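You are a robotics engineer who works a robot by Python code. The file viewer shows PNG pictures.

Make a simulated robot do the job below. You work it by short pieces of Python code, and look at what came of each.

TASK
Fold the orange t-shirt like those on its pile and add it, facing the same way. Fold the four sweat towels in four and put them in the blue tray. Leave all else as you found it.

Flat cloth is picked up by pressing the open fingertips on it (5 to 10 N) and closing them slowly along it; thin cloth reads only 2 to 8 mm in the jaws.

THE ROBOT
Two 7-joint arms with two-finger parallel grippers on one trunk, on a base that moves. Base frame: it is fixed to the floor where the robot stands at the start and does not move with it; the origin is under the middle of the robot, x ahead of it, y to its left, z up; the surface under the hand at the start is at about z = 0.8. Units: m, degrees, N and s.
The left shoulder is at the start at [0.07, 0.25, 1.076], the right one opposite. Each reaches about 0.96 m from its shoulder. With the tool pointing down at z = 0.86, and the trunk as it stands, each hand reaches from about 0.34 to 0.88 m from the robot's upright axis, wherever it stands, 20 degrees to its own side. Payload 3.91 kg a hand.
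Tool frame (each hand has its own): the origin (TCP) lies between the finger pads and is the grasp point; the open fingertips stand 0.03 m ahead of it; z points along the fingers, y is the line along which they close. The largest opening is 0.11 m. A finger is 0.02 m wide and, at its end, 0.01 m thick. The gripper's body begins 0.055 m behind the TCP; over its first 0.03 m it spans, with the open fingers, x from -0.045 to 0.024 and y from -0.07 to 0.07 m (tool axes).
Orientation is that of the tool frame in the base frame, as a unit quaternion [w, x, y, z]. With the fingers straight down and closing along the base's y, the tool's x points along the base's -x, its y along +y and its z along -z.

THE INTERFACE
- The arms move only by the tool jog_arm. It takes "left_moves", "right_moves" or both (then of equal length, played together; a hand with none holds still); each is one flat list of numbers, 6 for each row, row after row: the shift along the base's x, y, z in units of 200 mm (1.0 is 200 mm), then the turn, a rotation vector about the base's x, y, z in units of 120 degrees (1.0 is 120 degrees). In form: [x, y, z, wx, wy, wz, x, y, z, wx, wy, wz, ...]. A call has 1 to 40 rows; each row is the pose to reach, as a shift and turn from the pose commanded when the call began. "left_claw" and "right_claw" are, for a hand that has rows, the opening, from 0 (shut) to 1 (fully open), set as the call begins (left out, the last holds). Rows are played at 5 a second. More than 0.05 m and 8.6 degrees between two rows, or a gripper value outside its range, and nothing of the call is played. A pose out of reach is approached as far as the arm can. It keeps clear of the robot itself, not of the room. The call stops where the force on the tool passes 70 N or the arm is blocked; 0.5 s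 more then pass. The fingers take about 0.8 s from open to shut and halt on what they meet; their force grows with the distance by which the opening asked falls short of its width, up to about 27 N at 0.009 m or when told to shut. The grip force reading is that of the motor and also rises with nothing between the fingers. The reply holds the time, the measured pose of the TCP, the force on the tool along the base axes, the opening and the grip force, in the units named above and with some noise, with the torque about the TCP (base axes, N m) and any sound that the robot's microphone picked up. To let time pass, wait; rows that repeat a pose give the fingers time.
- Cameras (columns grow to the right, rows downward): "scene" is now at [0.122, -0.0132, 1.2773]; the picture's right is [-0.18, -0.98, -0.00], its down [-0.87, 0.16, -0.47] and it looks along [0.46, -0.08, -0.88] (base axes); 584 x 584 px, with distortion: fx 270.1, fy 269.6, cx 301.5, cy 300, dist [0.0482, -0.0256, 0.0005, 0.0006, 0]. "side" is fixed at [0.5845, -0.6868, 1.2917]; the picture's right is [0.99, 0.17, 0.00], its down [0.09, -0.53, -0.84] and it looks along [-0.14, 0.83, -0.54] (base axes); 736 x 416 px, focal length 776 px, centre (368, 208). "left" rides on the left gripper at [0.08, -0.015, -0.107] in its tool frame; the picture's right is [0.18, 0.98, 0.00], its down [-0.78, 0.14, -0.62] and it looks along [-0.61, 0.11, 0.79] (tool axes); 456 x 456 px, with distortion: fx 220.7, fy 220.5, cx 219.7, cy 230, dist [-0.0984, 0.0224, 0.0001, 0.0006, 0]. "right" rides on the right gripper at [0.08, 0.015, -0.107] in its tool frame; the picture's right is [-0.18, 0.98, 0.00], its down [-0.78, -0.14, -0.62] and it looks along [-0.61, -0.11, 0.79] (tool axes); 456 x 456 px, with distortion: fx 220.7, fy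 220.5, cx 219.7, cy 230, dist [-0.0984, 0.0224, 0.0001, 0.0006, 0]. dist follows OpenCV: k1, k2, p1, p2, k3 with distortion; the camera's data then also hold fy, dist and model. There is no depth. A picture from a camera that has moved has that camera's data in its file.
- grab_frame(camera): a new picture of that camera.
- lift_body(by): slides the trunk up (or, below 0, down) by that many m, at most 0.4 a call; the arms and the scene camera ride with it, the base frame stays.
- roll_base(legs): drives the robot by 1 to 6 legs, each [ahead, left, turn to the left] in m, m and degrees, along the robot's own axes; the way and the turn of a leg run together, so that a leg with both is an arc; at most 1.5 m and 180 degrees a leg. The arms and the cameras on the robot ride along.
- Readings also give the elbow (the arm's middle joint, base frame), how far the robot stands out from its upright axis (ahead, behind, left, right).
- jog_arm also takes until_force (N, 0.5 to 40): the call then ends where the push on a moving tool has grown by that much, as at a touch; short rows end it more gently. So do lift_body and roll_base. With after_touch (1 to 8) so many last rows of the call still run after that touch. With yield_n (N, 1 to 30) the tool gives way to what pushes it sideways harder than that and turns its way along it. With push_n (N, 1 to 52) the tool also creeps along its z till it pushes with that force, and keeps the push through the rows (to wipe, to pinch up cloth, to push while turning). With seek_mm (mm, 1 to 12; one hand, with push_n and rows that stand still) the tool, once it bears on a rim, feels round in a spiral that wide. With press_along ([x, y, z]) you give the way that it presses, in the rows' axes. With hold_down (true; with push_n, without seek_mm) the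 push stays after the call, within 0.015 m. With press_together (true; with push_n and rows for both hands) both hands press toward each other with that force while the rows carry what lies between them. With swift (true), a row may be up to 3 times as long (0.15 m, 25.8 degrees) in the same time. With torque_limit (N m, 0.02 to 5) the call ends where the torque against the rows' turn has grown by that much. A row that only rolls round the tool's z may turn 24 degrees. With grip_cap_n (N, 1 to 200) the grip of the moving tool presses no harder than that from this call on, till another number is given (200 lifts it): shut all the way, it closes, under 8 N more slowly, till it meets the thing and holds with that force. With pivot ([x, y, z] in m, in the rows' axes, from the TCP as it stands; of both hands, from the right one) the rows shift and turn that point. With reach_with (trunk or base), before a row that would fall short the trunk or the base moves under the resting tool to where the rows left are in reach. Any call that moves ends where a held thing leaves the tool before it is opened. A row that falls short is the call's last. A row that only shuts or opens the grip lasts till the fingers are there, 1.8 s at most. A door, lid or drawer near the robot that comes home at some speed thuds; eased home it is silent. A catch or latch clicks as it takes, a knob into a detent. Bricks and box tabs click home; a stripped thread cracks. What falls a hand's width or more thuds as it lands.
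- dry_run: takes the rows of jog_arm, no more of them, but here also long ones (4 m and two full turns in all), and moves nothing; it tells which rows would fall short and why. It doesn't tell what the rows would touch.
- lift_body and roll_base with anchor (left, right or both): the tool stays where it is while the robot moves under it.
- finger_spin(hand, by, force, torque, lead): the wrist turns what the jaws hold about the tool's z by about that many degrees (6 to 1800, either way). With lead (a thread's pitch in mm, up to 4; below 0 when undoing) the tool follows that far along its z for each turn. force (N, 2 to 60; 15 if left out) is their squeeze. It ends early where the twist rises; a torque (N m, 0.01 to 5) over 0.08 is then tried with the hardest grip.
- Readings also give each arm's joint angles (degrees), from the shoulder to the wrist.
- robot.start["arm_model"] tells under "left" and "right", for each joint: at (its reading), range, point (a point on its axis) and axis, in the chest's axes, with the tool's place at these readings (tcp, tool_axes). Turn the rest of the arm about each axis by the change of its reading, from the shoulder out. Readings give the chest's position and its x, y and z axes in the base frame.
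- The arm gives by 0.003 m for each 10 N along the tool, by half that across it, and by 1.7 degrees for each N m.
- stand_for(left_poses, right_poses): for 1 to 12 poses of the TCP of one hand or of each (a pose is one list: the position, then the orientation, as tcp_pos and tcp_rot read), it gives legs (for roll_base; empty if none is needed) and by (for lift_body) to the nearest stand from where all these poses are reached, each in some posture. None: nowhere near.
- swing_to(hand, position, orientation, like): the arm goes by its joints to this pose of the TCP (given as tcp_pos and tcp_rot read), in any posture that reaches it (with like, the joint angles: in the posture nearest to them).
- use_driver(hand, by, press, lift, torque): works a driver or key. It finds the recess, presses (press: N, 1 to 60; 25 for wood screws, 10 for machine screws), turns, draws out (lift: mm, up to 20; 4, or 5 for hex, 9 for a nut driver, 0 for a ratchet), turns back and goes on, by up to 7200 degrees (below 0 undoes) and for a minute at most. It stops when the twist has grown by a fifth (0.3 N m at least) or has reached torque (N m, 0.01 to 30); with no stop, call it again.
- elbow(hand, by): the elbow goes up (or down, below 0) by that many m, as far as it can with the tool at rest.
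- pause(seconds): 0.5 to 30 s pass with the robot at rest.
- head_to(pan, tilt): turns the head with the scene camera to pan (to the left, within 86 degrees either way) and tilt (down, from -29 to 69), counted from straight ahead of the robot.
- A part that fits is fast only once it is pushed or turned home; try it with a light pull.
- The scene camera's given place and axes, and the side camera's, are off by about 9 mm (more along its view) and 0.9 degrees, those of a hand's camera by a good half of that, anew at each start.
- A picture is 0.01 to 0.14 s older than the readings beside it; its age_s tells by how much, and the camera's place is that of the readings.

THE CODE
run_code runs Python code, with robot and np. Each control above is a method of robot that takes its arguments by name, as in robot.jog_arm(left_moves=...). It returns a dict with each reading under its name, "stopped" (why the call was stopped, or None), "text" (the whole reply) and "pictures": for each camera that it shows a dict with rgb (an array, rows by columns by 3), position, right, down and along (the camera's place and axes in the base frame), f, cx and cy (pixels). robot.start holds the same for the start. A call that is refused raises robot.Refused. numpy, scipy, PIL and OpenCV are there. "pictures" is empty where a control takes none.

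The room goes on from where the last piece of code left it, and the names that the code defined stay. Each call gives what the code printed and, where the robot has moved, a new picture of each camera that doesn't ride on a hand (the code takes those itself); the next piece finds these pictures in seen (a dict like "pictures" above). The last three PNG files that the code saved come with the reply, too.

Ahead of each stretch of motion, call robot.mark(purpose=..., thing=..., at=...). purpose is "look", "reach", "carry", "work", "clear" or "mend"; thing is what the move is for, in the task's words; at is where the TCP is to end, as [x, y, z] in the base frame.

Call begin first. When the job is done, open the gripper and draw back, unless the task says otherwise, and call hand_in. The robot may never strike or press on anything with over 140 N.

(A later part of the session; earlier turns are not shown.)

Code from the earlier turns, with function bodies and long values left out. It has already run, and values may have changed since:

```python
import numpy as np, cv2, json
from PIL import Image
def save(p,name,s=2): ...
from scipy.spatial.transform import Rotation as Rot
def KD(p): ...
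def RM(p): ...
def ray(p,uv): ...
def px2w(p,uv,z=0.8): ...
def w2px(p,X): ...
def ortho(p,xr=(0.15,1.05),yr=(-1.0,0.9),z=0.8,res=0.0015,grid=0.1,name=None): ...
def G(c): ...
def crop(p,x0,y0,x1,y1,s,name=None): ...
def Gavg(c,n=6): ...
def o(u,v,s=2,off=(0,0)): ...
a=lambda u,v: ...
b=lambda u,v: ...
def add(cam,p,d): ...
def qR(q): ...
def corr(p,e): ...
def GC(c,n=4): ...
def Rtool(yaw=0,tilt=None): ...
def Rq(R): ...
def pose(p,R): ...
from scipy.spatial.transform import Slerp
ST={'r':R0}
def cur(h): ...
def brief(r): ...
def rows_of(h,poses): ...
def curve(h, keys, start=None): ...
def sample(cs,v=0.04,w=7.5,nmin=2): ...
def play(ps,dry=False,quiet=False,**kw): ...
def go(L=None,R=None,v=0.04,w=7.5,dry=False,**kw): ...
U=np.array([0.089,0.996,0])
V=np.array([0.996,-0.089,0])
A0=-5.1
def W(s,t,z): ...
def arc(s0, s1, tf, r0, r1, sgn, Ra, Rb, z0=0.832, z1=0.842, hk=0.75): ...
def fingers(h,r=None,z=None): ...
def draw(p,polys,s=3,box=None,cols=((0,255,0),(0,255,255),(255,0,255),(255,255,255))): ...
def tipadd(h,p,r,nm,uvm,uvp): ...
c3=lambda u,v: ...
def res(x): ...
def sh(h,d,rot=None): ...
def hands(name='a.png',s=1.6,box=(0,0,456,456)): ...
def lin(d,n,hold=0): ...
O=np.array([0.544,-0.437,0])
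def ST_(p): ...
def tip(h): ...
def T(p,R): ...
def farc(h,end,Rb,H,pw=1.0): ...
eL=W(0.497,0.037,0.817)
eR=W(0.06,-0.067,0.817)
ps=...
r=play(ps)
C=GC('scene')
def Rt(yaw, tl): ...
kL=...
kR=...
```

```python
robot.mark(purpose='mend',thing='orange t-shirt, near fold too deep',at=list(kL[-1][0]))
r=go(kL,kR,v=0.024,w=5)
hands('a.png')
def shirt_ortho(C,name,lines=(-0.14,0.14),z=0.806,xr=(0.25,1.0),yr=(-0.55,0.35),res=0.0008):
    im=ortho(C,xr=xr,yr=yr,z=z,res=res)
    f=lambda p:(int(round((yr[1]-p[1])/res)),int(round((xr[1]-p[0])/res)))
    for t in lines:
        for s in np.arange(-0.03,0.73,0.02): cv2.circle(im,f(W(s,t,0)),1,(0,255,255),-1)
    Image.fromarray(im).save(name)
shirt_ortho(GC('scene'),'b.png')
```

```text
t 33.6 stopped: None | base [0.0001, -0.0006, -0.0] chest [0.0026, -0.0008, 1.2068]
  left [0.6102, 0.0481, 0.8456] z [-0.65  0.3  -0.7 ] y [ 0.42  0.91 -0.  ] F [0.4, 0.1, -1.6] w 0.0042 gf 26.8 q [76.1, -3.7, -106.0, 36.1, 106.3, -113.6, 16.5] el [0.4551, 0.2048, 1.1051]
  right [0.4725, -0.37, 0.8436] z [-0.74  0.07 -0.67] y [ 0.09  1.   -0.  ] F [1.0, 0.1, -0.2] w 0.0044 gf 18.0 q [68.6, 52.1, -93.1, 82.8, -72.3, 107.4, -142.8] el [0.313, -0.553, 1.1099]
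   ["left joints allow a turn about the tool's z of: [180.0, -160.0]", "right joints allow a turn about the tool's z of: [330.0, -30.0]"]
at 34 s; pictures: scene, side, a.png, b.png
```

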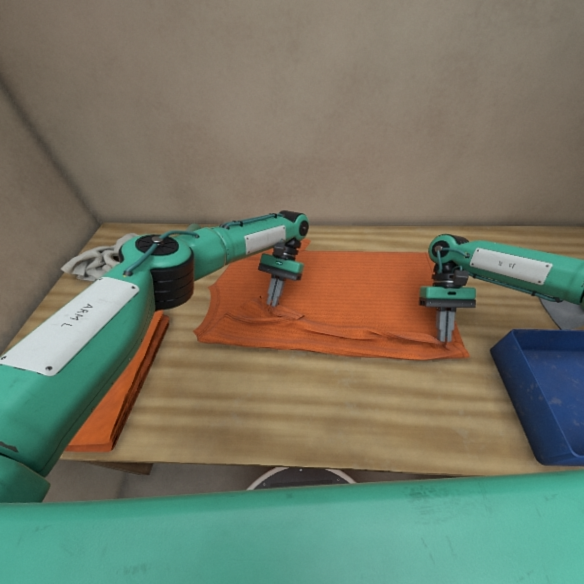

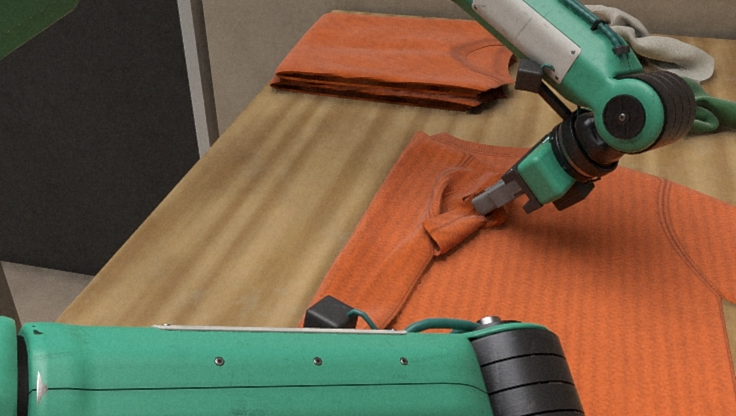

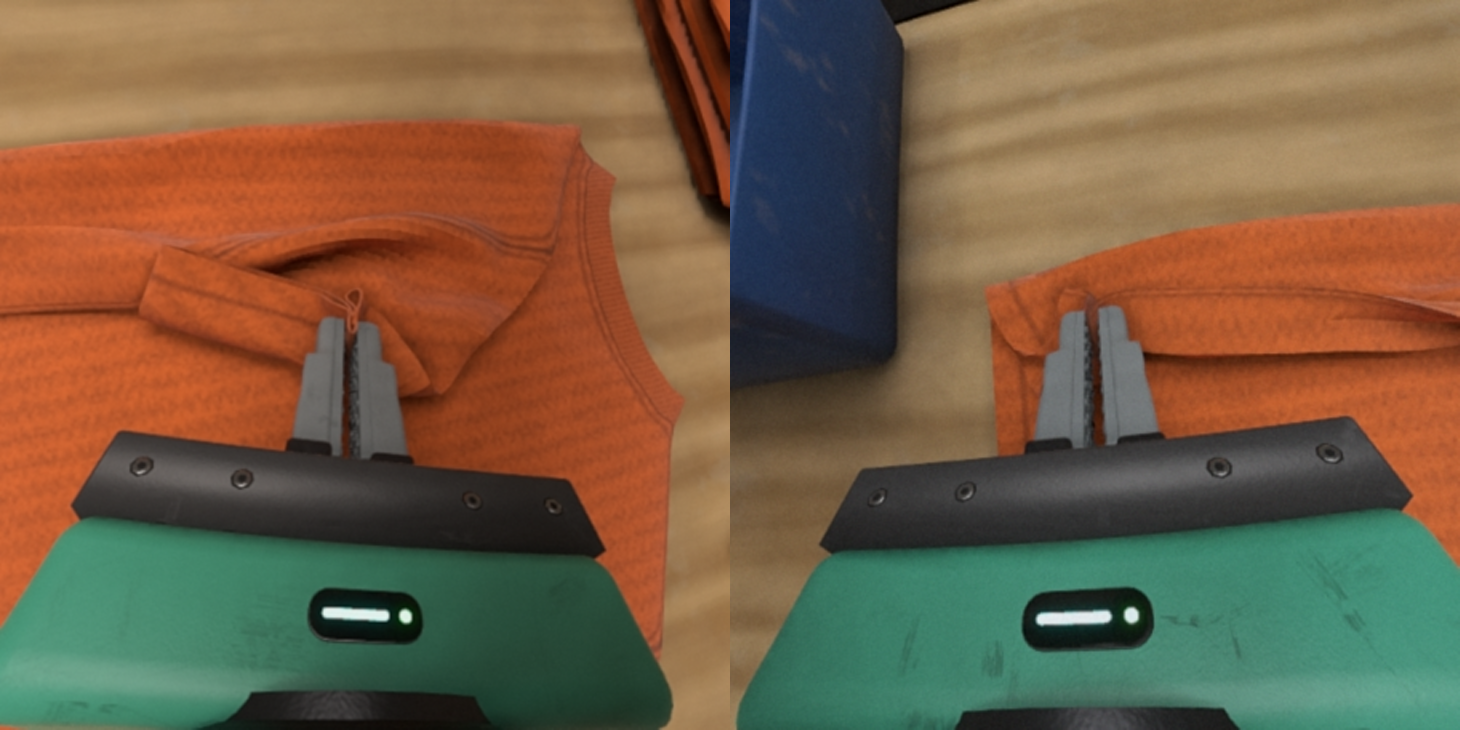

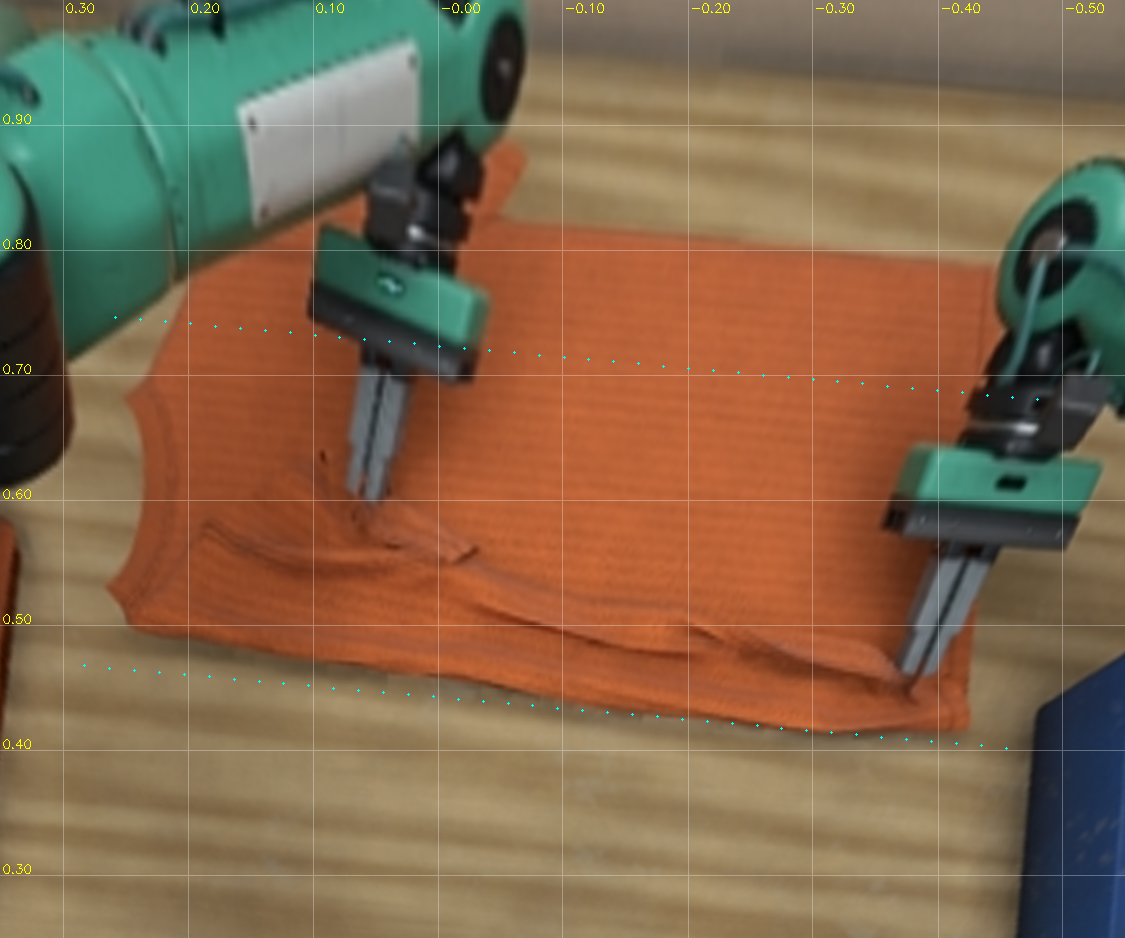

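```python
kL=[T(W(0.497,-0.07,0.91),Rt(A0-5,28)),T(W(0.497,-0.19,0.955),Rt(A0+12,10)),T(W(0.495,-0.30,0.895),Rt(A0+28,0))]
kR=[T(W(0.06,-0.125,0.85),Rt(A0,32)),T(W(0.06,-0.165,0.868),Rt(A0,15)),T(W(0.06,-0.212,0.845),Rt(A0,0))]
robot.mark(purpose='mend',thing='orange t-shirt, open the near fold again',at=list(kL[-1][0]))
r=go(kL,kR,v=0.028,w=6)
hands('a.png')
shirt_ortho(GC('scene'),'b.png',z=0.804)
```

```text
t 37.4 stopped: None | base [0.0001, -0.0006, -0.0] chest [0.0015, -0.0007, 1.2071]
  left [0.2886, 0.0819, 0.9254] z [-0.  0. -1.] y [-0.39  0.92  0.  ] F [0.5, -0.2, 0.0] w 0.0042 gf 26.6 q [86.9, 27.4, -107.6, 142.1, 73.2, -80.7, 139.3] el [0.4331, 0.417, 1.181]
  right [0.3378, -0.3585, 0.8757] z [-0.  0. -1.] y [0.09 1.   0.  ] F [0.7, 0.4, 0.0] w 0.0044 gf 18.0 q [65.5, 83.1, -93.4, 136.9, -112.7, 73.7, -117.7] el [0.1308, -0.6451, 1.1771]
   ["left joints allow a turn about the tool's z of: [340.0, -40.0]", "right joints allow a turn about the tool's z of: [290.0, -50.0]"]
at 38 s; pictures: scene, side, a.png, b.png
```

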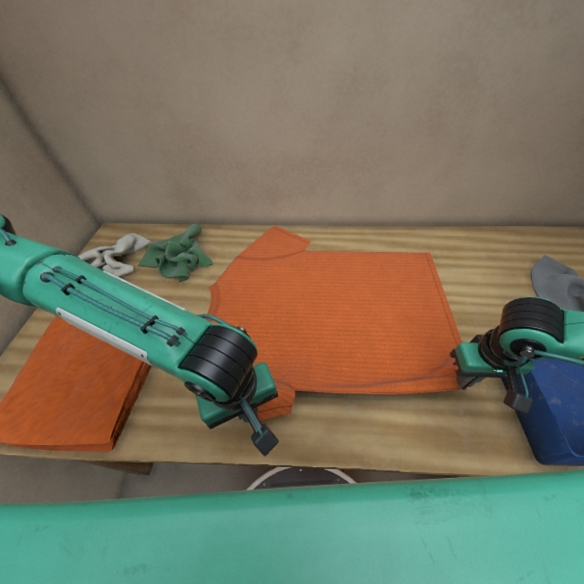

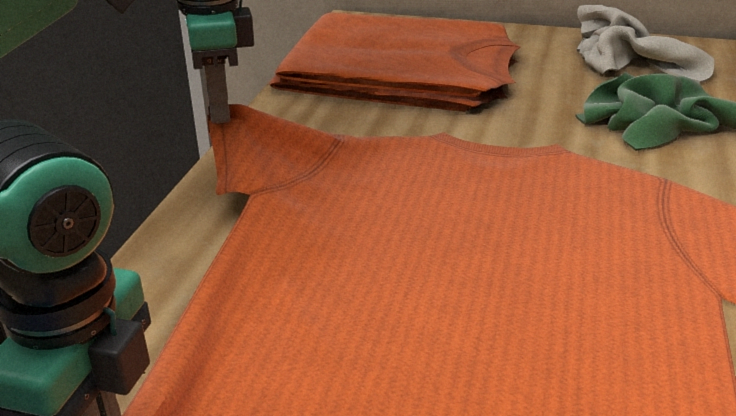

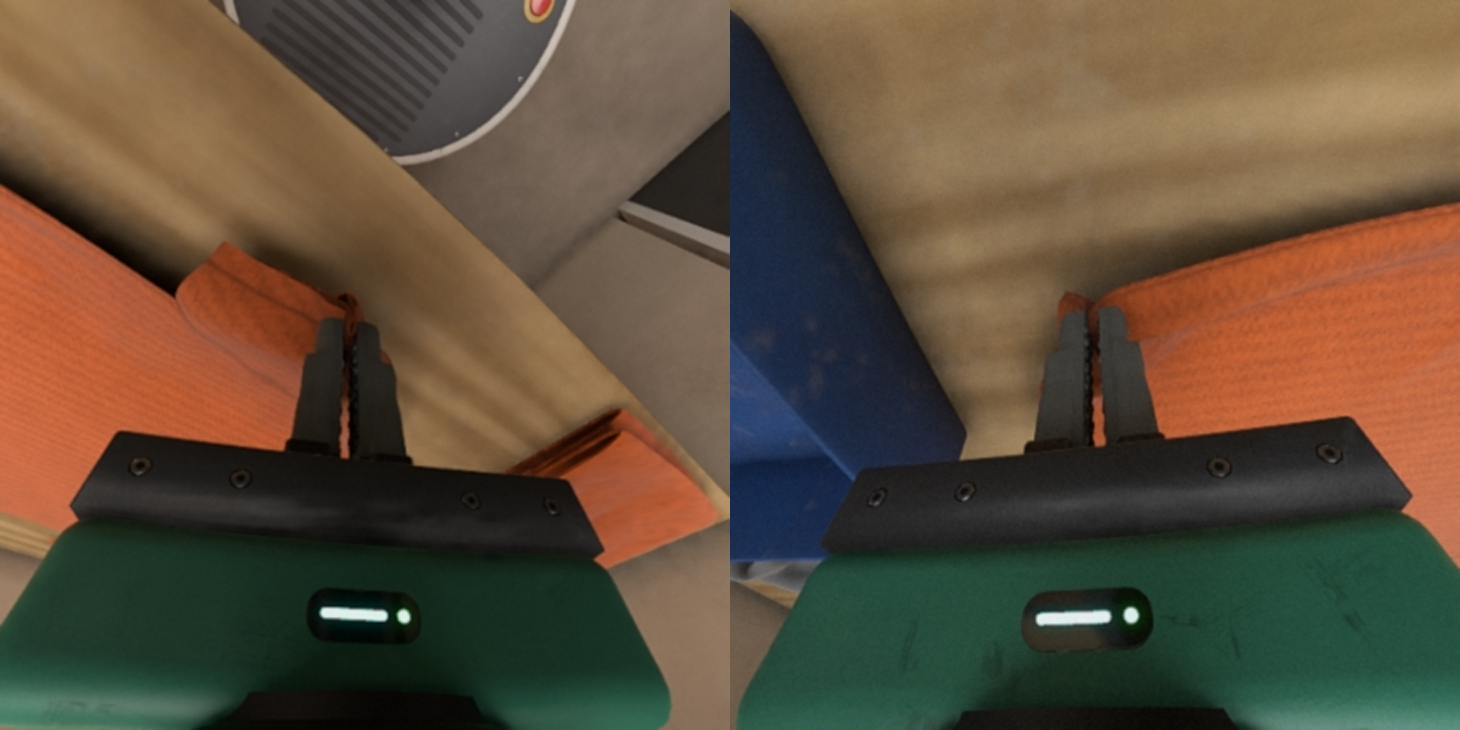

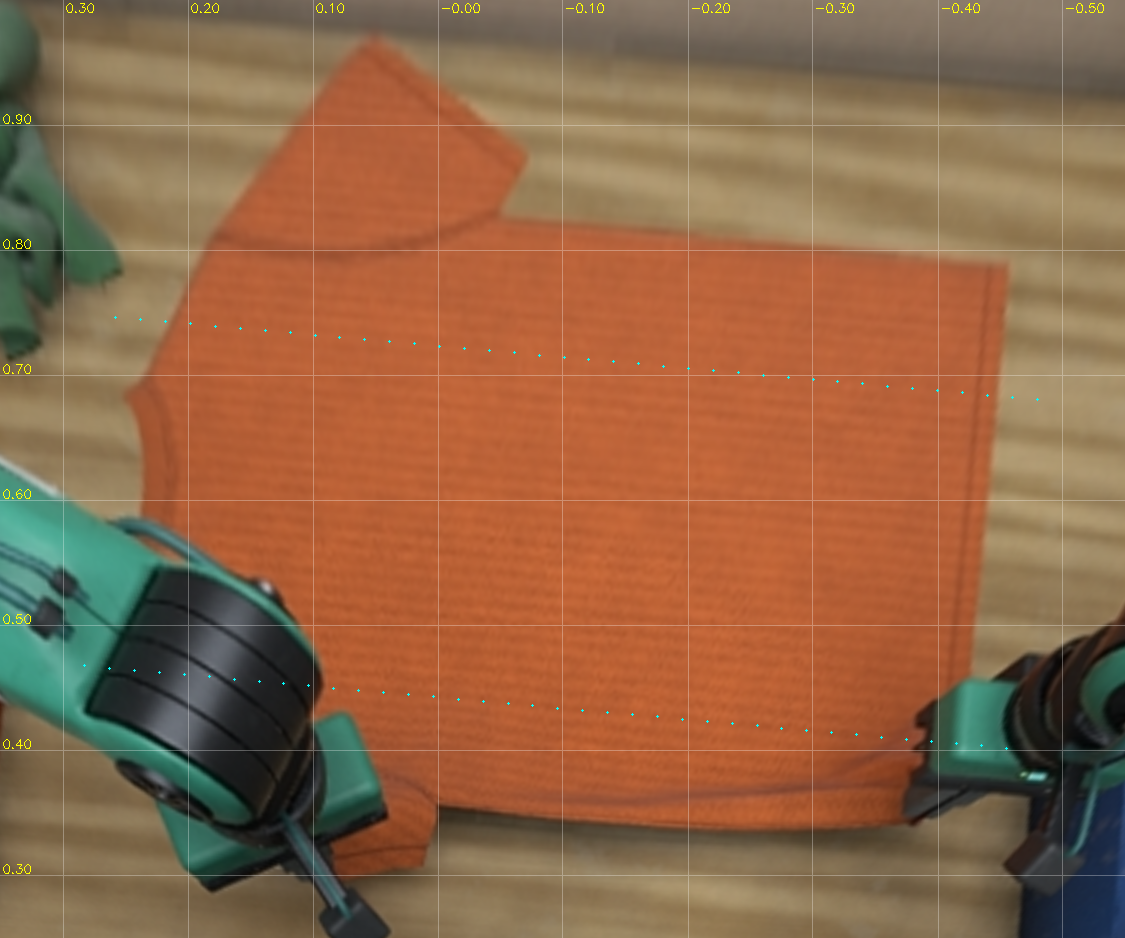

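```python
kL=[T(W(0.498,-0.19,0.945),Rt(A0+12,22)),T(W(0.503,-0.075,0.895),Rt(A0-8,40)),T(W(0.506,-0.004,0.826),Rt(A0-20,45))]
kR=[T(W(0.062,-0.17,0.855),Rt(A0,22)),T(W(0.065,-0.133,0.846),Rt(A0,42)),T(W(0.066,-0.106,0.824),Rt(A0,48))]
robot.mark(purpose='work',thing='orange t-shirt, fold the near side in',at=list(kL[-1][0]))
r=go(kL,kR,v=0.026,w=6)
hands('a.png')
shirt_ortho(GC('scene'),'b.png',z=0.808)
```

```text
t 41.6 stopped: None | base [0.0001, -0.0006, -0.0] chest [0.0027, -0.0009, 1.2066]
  left [0.6043, 0.059, 0.8464] z [-0.64  0.29 -0.71] y [ 0.42  0.91 -0.  ] F [0.1, -0.2, -1.4] w 0.0042 gf 26.9 q [76.8, -0.2, -105.7, 42.0, 106.8, -112.2, 18.9] el [0.4581, 0.2291, 1.1092]
  right [0.4665, -0.3637, 0.8434] z [-0.74  0.06 -0.67] y [ 0.09  1.   -0.  ] F [0.7, 0.2, 0.0] w 0.0044 gf 18.8 q [68.9, 52.3, -93.8, 84.5, -71.9, 106.6, -141.5] el [0.312, -0.5542, 1.111]
   ["left joints allow a turn about the tool's z of: [190.0, -160.0]", "right joints allow a turn about the tool's z of: [320.0, -30.0]"]
at 42 s; pictures: scene, side, a.png, b.png
```

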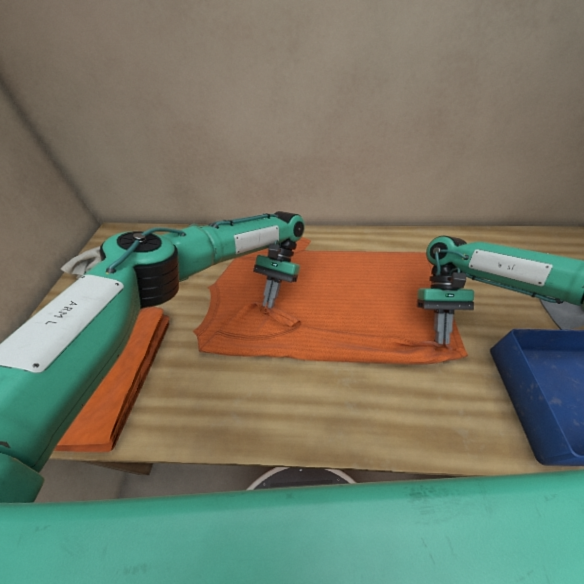

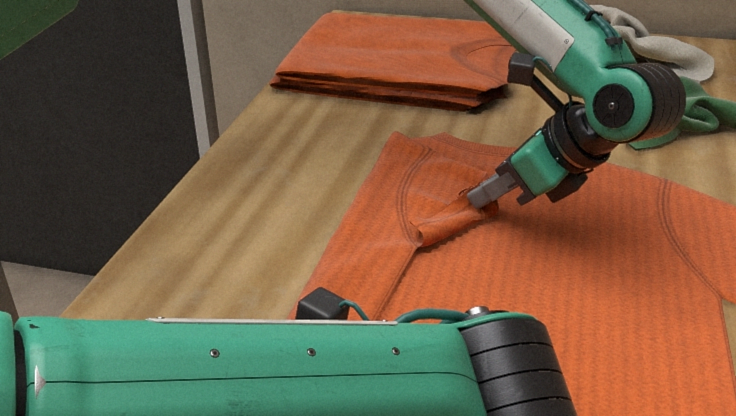

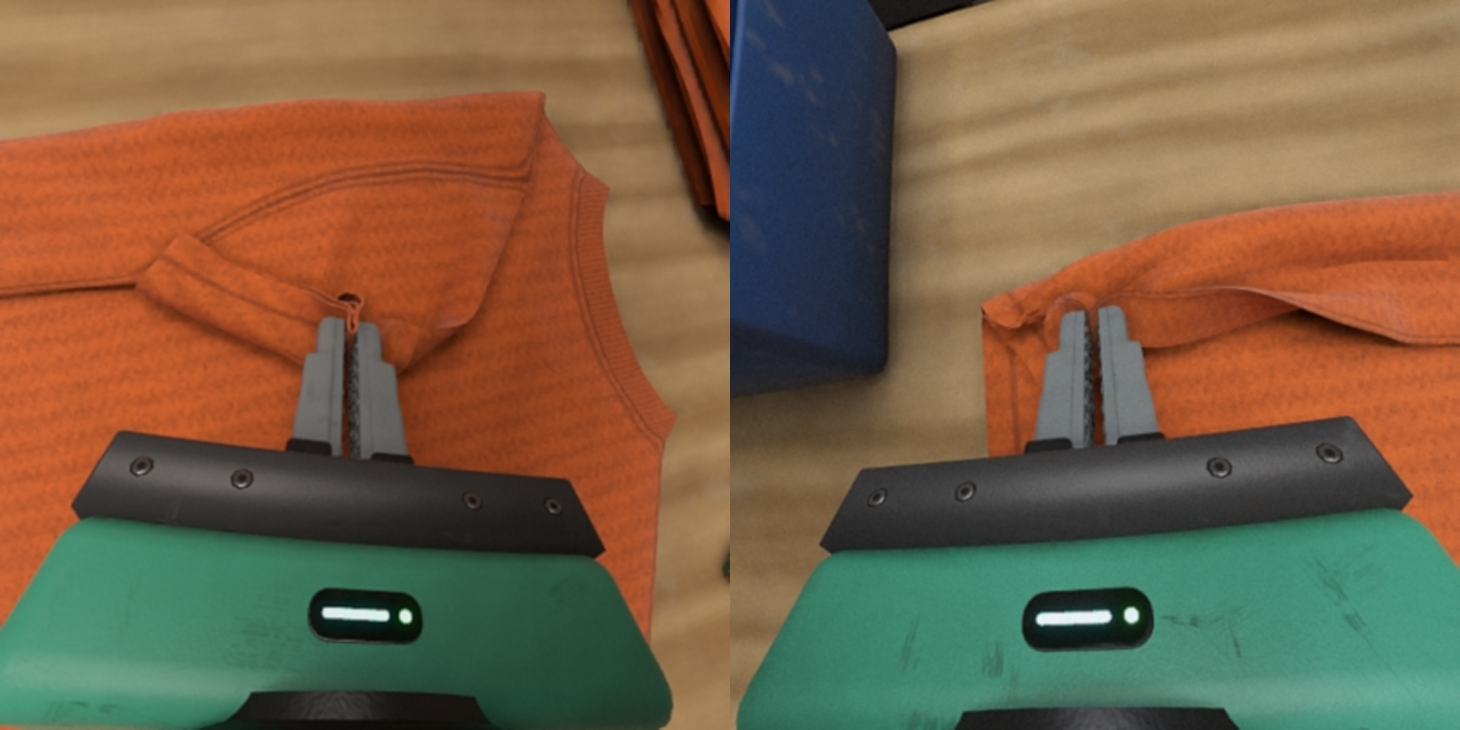

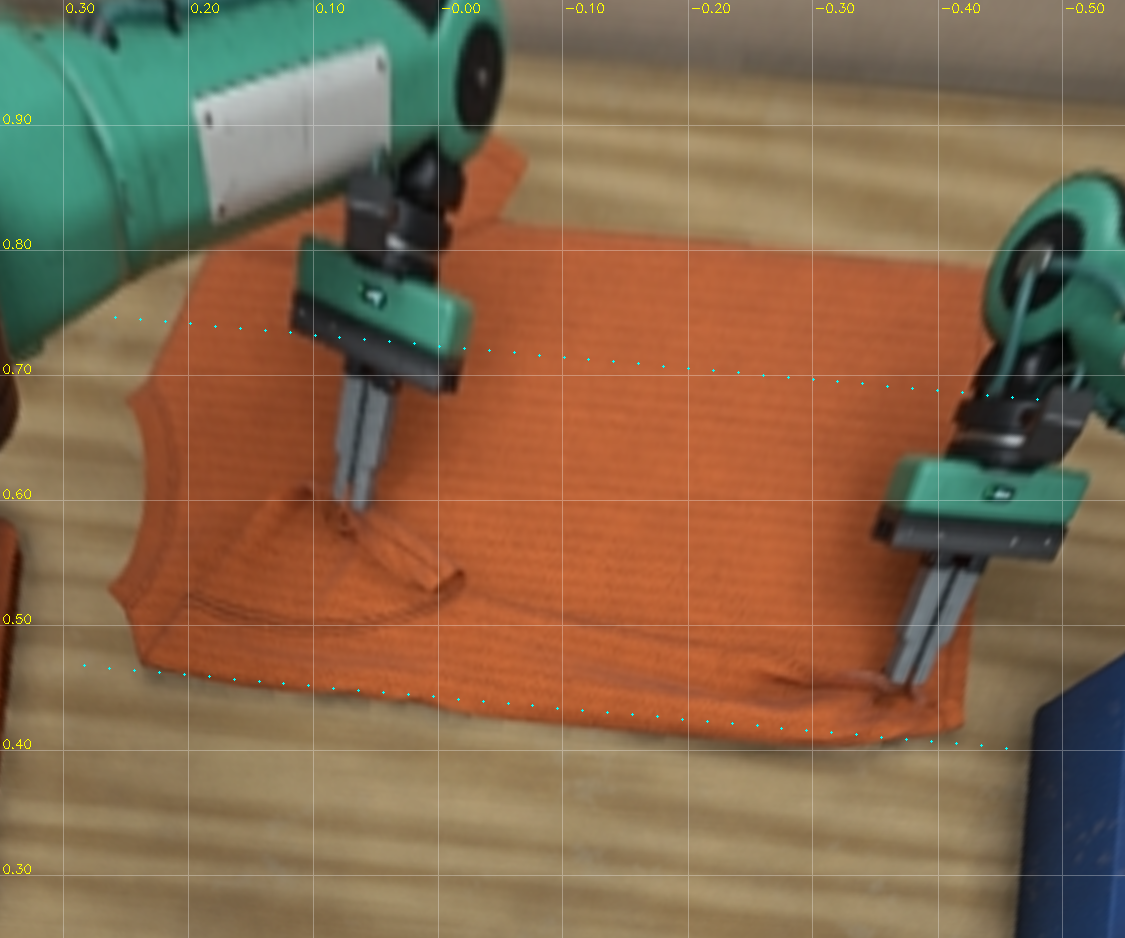

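```python
go([T(W(0.506,0.001,0.824),Rt(A0-20,45))],[T(W(0.062,-0.094,0.824),Rt(A0,50))],v=0.01,quiet=True)
robot.mark(purpose='clear',thing='orange t-shirt, near flap',at=list(W(0.5,0.04,0.88)))
kL=[T(W(0.506,0.008,0.824),Rt(A0-20,45)),T(W(0.503,0.035,0.832),Rt(A0-20,38)),T(W(0.50,0.06,0.87),Rt(A0-20,20))]
kR=[T(W(0.058,-0.087,0.823),Rt(A0,50)),T(W(0.055,-0.055,0.83),Rt(A0,45)),T(W(0.055,-0.02,0.87),Rt(A0,25))]
ps=sample({'left':curve('left',kL),'right':curve('right',kR)},v=0.012,w=5)
r=play(ps,left_claw=0.4,right_claw=0.4)
hands('a.png')
shirt_ortho(GC('scene'),'b.png',z=0.808)
```

```text
t 45.7 stopped: None | base [0.0001, -0.0006, -0.0] chest [0.0028, -0.0009, 1.2064]
  left [0.6581, 0.0513, 0.8982] z [-0.31  0.15 -0.94] y [ 0.43  0.9  -0.  ] F [0.4, 0.0, -1.0] w 0.0441 gf 0.1 q [84.8, 7.8, -102.5, 57.1, 101.1, -94.6, 23.4] el [0.467, 0.2851, 1.1652]
  right [0.542, -0.382, 0.8974] z [-0.42  0.04 -0.91] y [0.09 1.   0.  ] F [0.2, -0.1, -0.4] w 0.0443 gf 0.2 q [75.5, 55.6, -88.9, 87.8, -82.6, 98.6, -142.3] el [0.3049, -0.569, 1.145]
   ["left joints allow a turn about the tool's z of: [190.0, -150.0]", "right joints allow a turn about the tool's z of: [310.0, -30.0]"]
at 46 s; pictures: scene, side, a.png, b.png
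```

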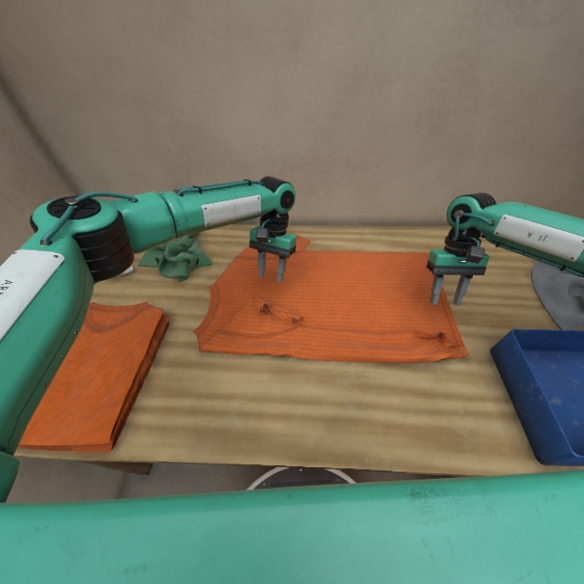

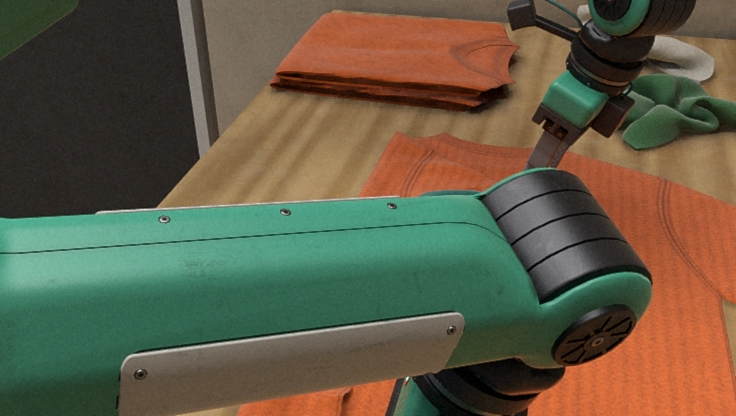

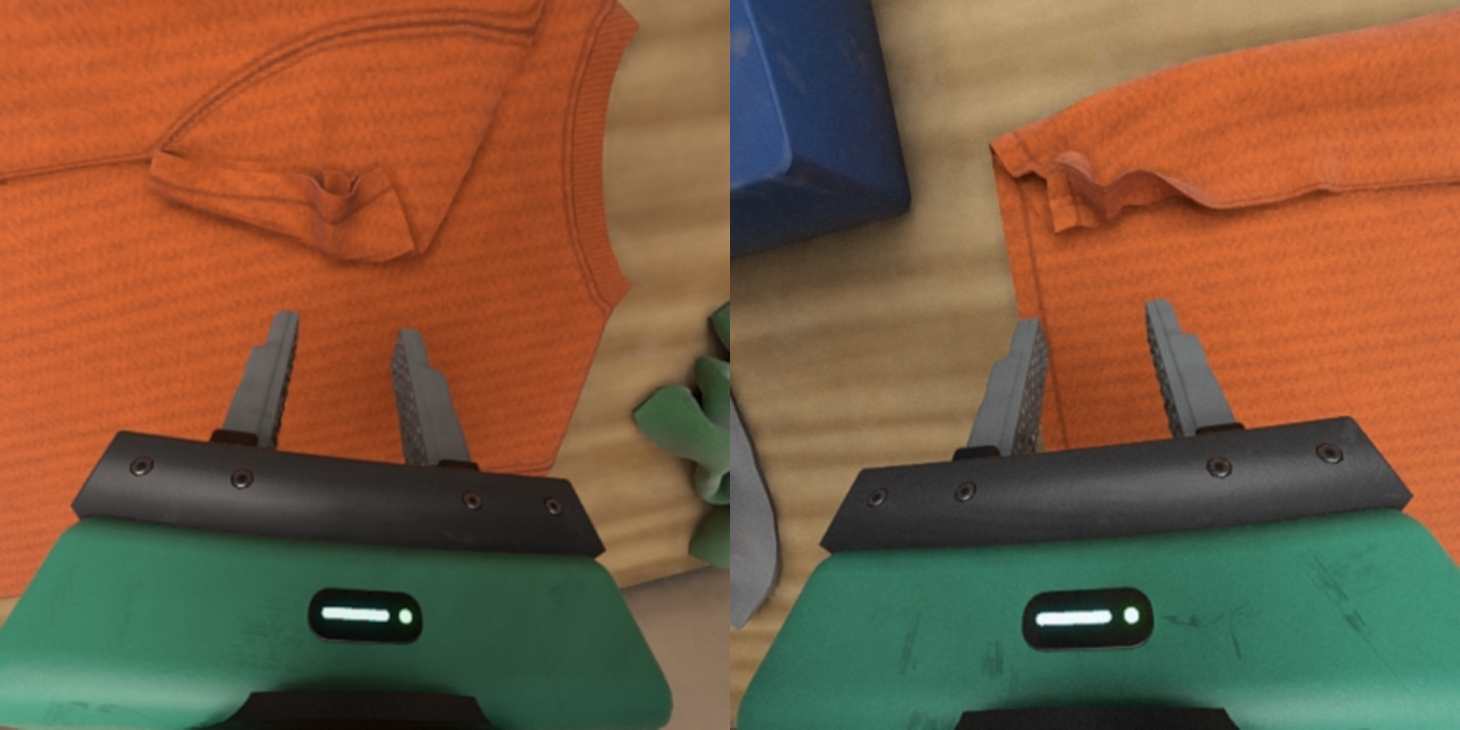

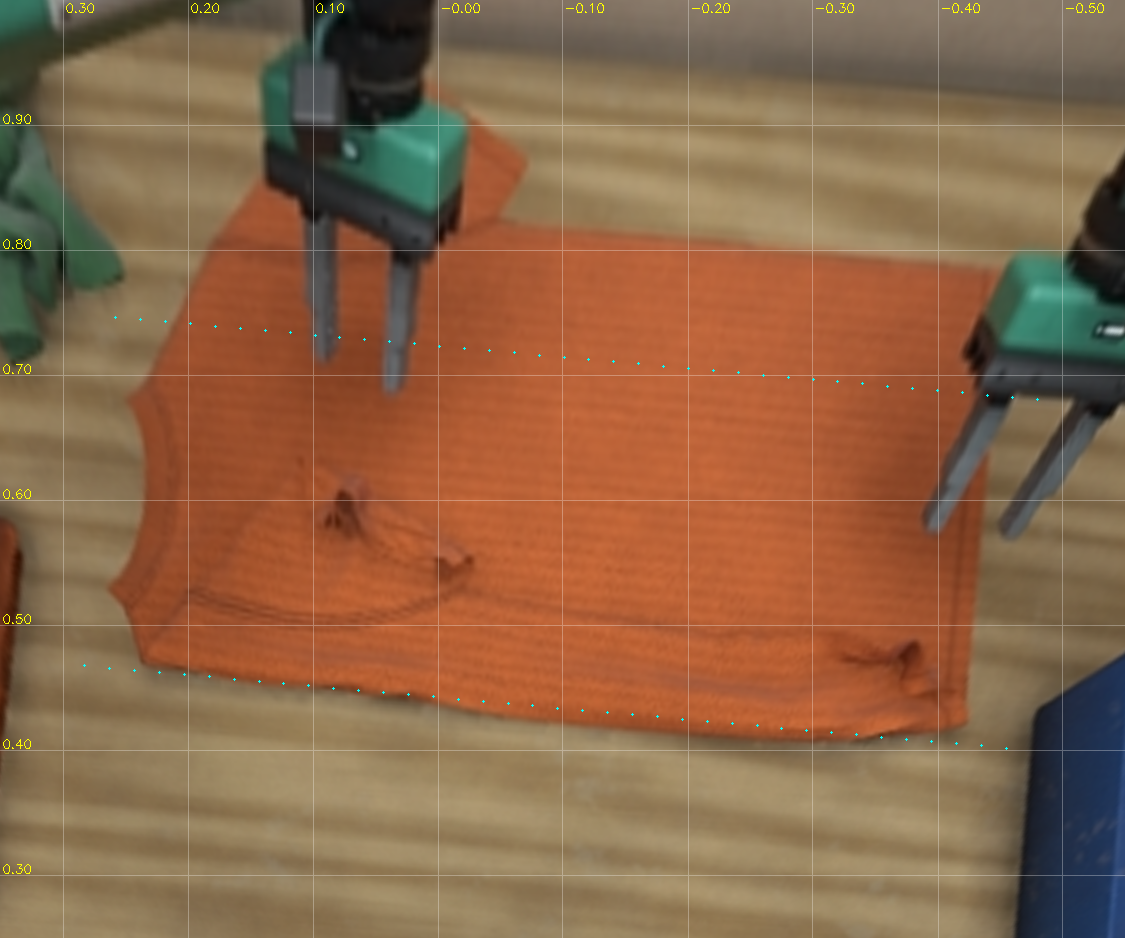

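```python
Lp=GC('left',6);Rp=GC('right',6);C=GC('scene',8)
i1=ortho(Lp,xr=(0.45,0.70),yr=(-0.08,0.2),z=0.81,res=0.0005,grid=0.05)
i2=ortho(C,xr=(0.45,0.70),yr=(-0.08,0.2),z=0.81,res=0.0005,grid=0.05)
i3=ortho(Rp,xr=(0.36,0.58),yr=(-0.48,-0.2),z=0.81,res=0.0005,grid=0.05)
i4=ortho(C,xr=(0.36,0.58),yr=(-0.48,-0.2),z=0.81,res=0.0005,grid=0.05)
def hs(ims):
    h=min(i.shape[0] for i in ims); return np.hstack([i[:h] for i in ims])
def vs(ims):
    w=min(i.shape[1] for i in ims); return np.vstack([i[:,:w] for i in ims])
Image.fromarray(vs([hs([i1,i2]),hs([i3,i4])])).save('a.png')
```

```text
at 46 s; pictures: a.png
```

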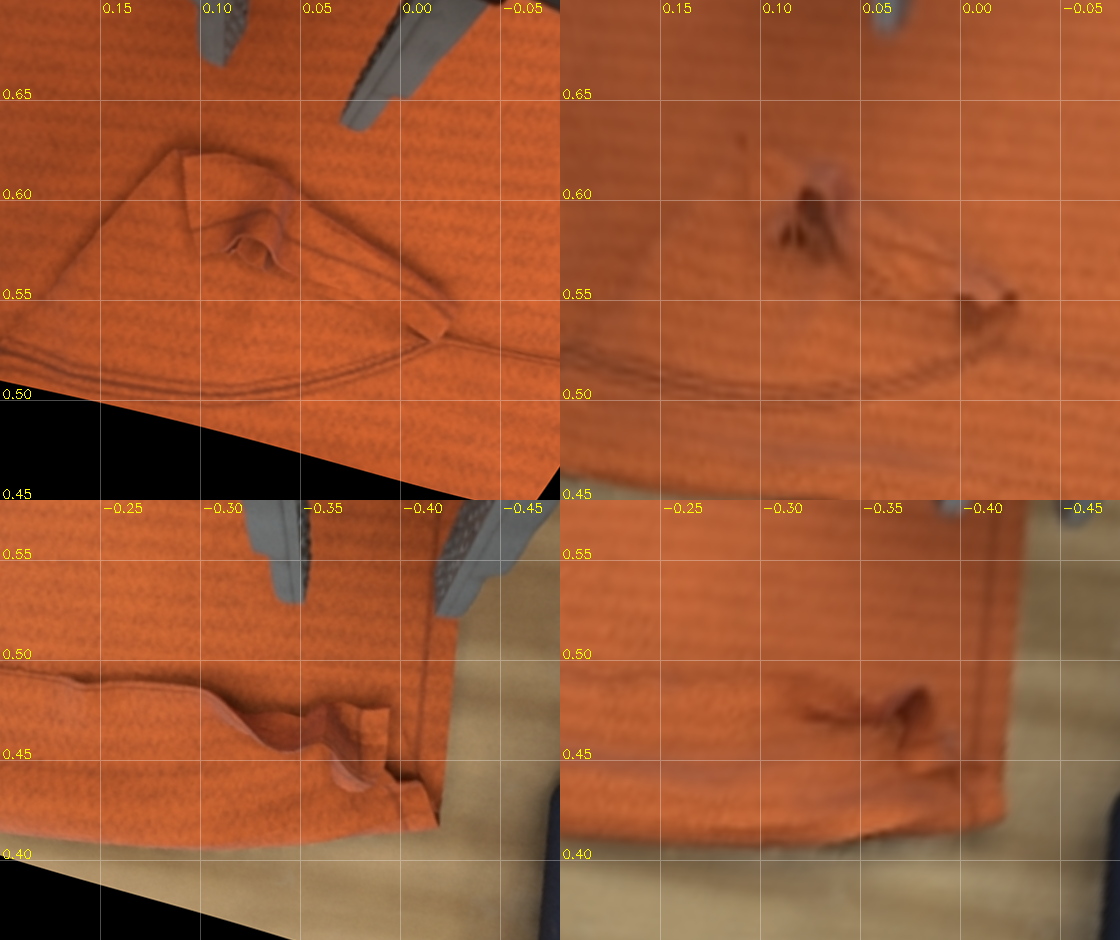

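```python
robot.mark(purpose='mend',thing='orange t-shirt, stroke the curled cuff and hem corner flat',at=[0.64,0.0,0.84])
Rl=Rt(-31,0);Rr=Rt(-15,0)
go([T([0.56,0.06,0.85],Rt(-29,5)),T([0.535,0.067,0.8085],Rl)],[T([0.455,-0.36,0.85],Rt(-12,8)),T([0.431,-0.352,0.8085],Rr)],v=0.025,quiet=True,left_claw=0.42,right_claw=0.22)
kL=[T([0.57,0.046,0.808],Rl),T([0.605,0.025,0.808],Rl),T([0.632,0.009,0.811],Rl),T([0.66,-0.005,0.86],Rl)]
kR=[T([0.452,-0.361,0.808],Rr),T([0.474,-0.371,0.808],Rr),T([0.494,-0.380,0.811],Rr),T([0.52,-0.385,0.86],Rr)]
r=go(kL,kR,v=0.012)
hands('a.png')
shirt_ortho(GC('scene'),'b.png',z=0.808)
```

```text
t 51.9 stopped: None | base [0.0001, -0.0006, -0.0] chest [0.0025, -0.0008, 1.2064]
  left [0.6607, -0.005, 0.8898] z [ 0. -0. -1.] y [ 0.52  0.86 -0.  ] F [0.0, 0.0, -0.1] w 0.0473 gf 0.1 q [85.2, 10.1, -101.9, 70.4, 89.7, -76.0, 29.8] el [0.4651, 0.301, 1.168]
  right [0.5203, -0.3847, 0.8897] z [ 0. -0. -1.] y [ 0.26  0.97 -0.  ] F [0.2, -0.3, -0.1] w 0.0244 gf 0.0 q [74.2, 67.3, -89.8, 108.5, -100.9, 78.4, -122.9] el [0.2361, -0.611, 1.1581]
   ["left joints allow a turn about the tool's z of: [200.0, -140.0]", "right joints allow a turn about the tool's z of: [290.0, -50.0]"]
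at 52 s; pictures: scene, side, a.png, b.png
```

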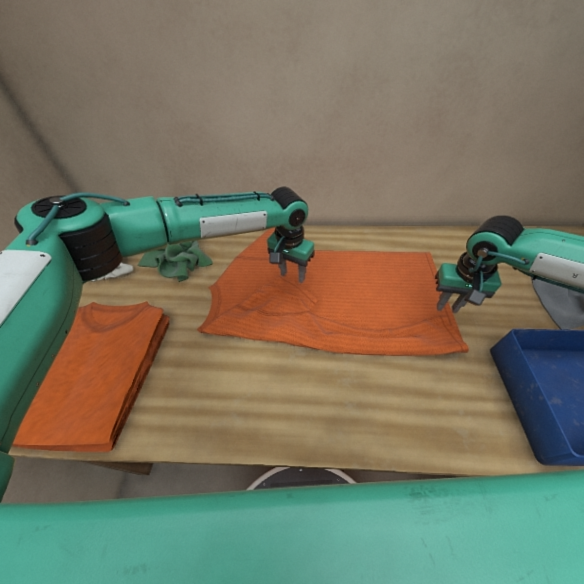

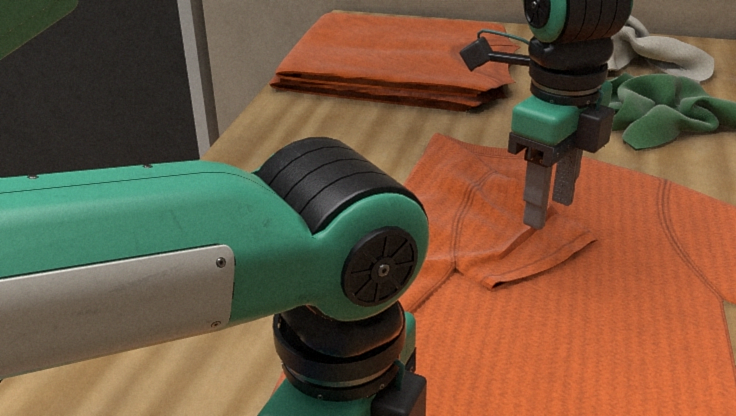

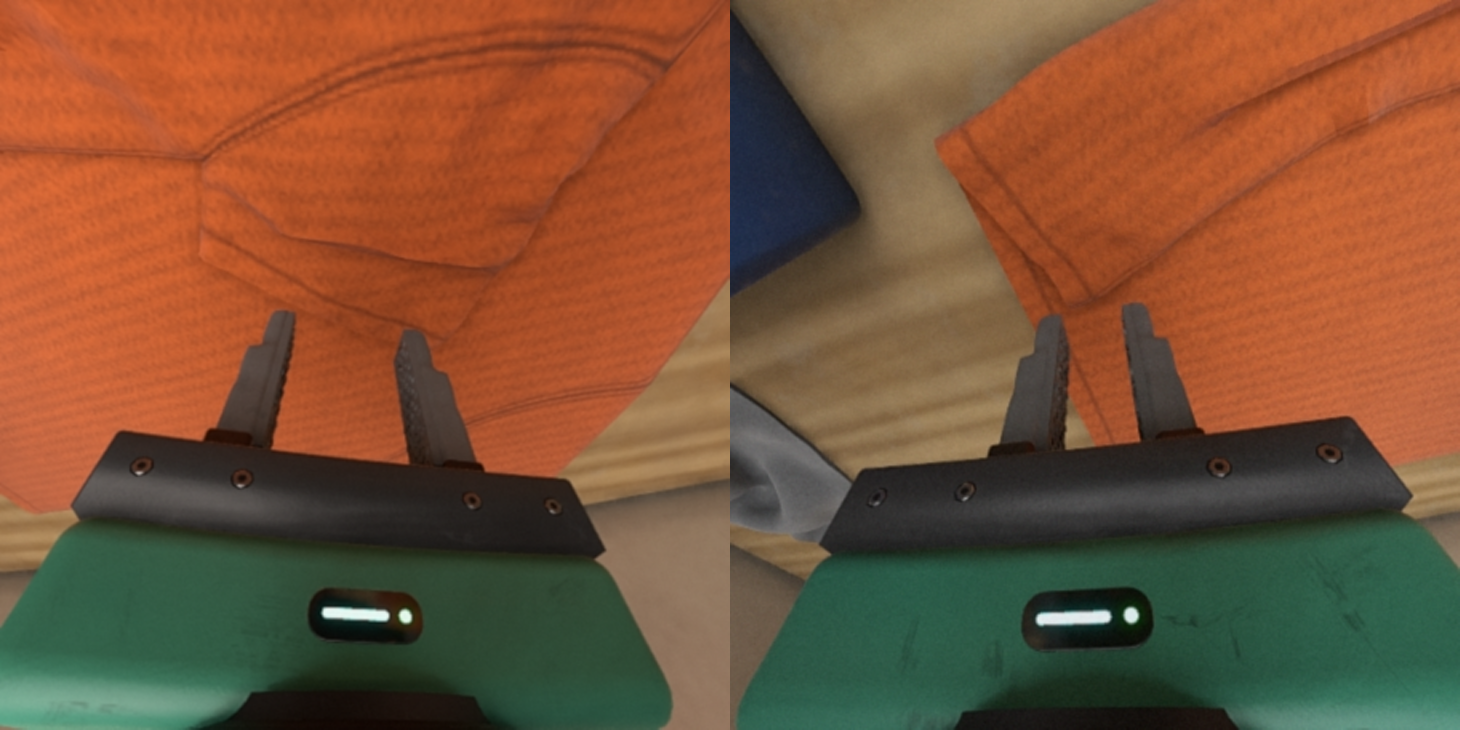

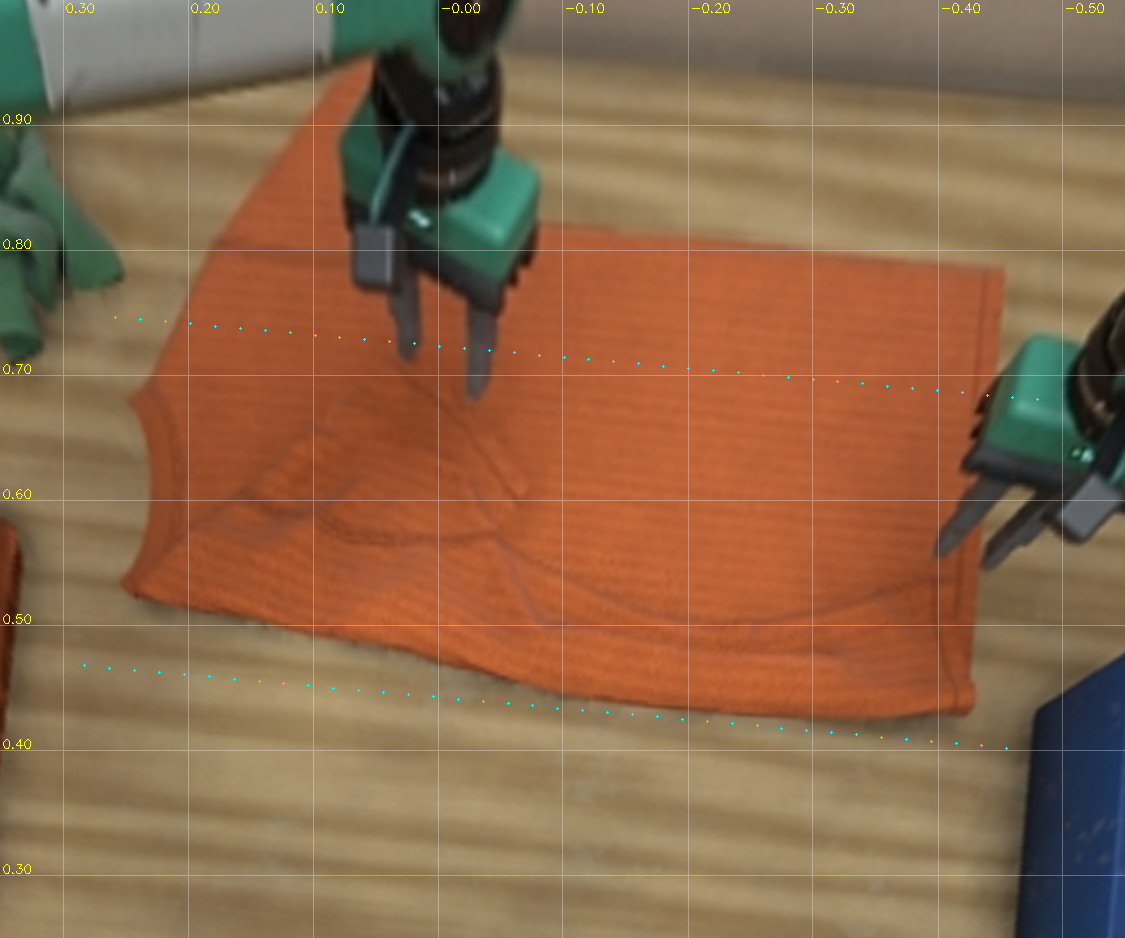

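```python
Lp=GC('left',6);Rp=GC('right',6)
co,ci=px2w(Lp,[o(447,341,1.6),o(200,256,1.6)],0.807); hc,he=px2w(Rp,[o(336,307,1.6),o(470,220,1.6)],0.807)
print(co,ci,np.linalg.norm(co-ci),hc,he)
def unit(v): v=np.array(v,float); return v/np.linalg.norm(v)
d=unit(co-ci); nrm=np.array([d[1],-d[0],0]); gL=co-0.043*d-0.017*nrm; yL=np.degrees(np.arctan2(d[1],d[0]))-90
d=unit(he-hc); nrm=np.array([d[1],-d[0],0]); gR=hc+0.037*d-0.017*nrm; yR=np.degrees(np.arctan2(d[1],d[0]))-90
print(gL,yL,gR,yR)
robot.mark(purpose='mend',thing='orange t-shirt, pinch the near flap again',at=list(gL+[0,0,0.03]))
r=go([T([gL[0],gL[1],0.825],Rt(yL,0)),T([gL[0],gL[1],0.8062],Rt(yL,0))],[T([gR[0],gR[1],0.825],Rt(yR,0)),T([gR[0],gR[1],0.8056],Rt(yR,0))],v=0.02,left_claw=0.38,right_claw=0.36)
hands('a.png',3,(110,110,330,300))
```

```text
[0.71780927 0.04063256 0.807     ] [ 0.61278303 -0.07485962  0.807     ] 0.15610558950398282 [ 0.53140527 -0.4069046   0.807     ] [ 0.51408818 -0.32175603  0.807     ]
[0.67630213 0.02025713 0.807     ] -42.28274612553445 [ 0.50737238 -0.37403486  0.807     ] 11.495743296339157
t 53.7 stopped: None | base [0.0001, -0.0006, -0.0] chest [0.0023, -0.0008, 1.2064]
  left [0.6761, 0.02, 0.8367] z [-0.    0.01 -1.  ] y [0.67 0.74 0.  ] F [0.4, -0.3, 1.8] w 0.0422 gf 0.0 q [80.6, 10.3, -102.8, 64.9, 87.4, -73.4, 14.1] el [0.461, 0.3019, 1.1361]
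  right [0.5065, -0.3745, 0.836] z [-0.  0. -1.] y [-0.19  0.98  0.  ] F [0.9, 0.0, 0.1] w 0.0395 gf 0.1 q [69.5, 65.9, -92.4, 107.9, -104.9, 72.6, -146.8] el [0.24, -0.607, 1.1409]
   ["left joints allow a turn about the tool's z of: [180.0, -160.0]", "right joints allow a turn about the tool's z of: [320.0, -20.0]"]
at 54 s; pictures: scene, side, a.png
```

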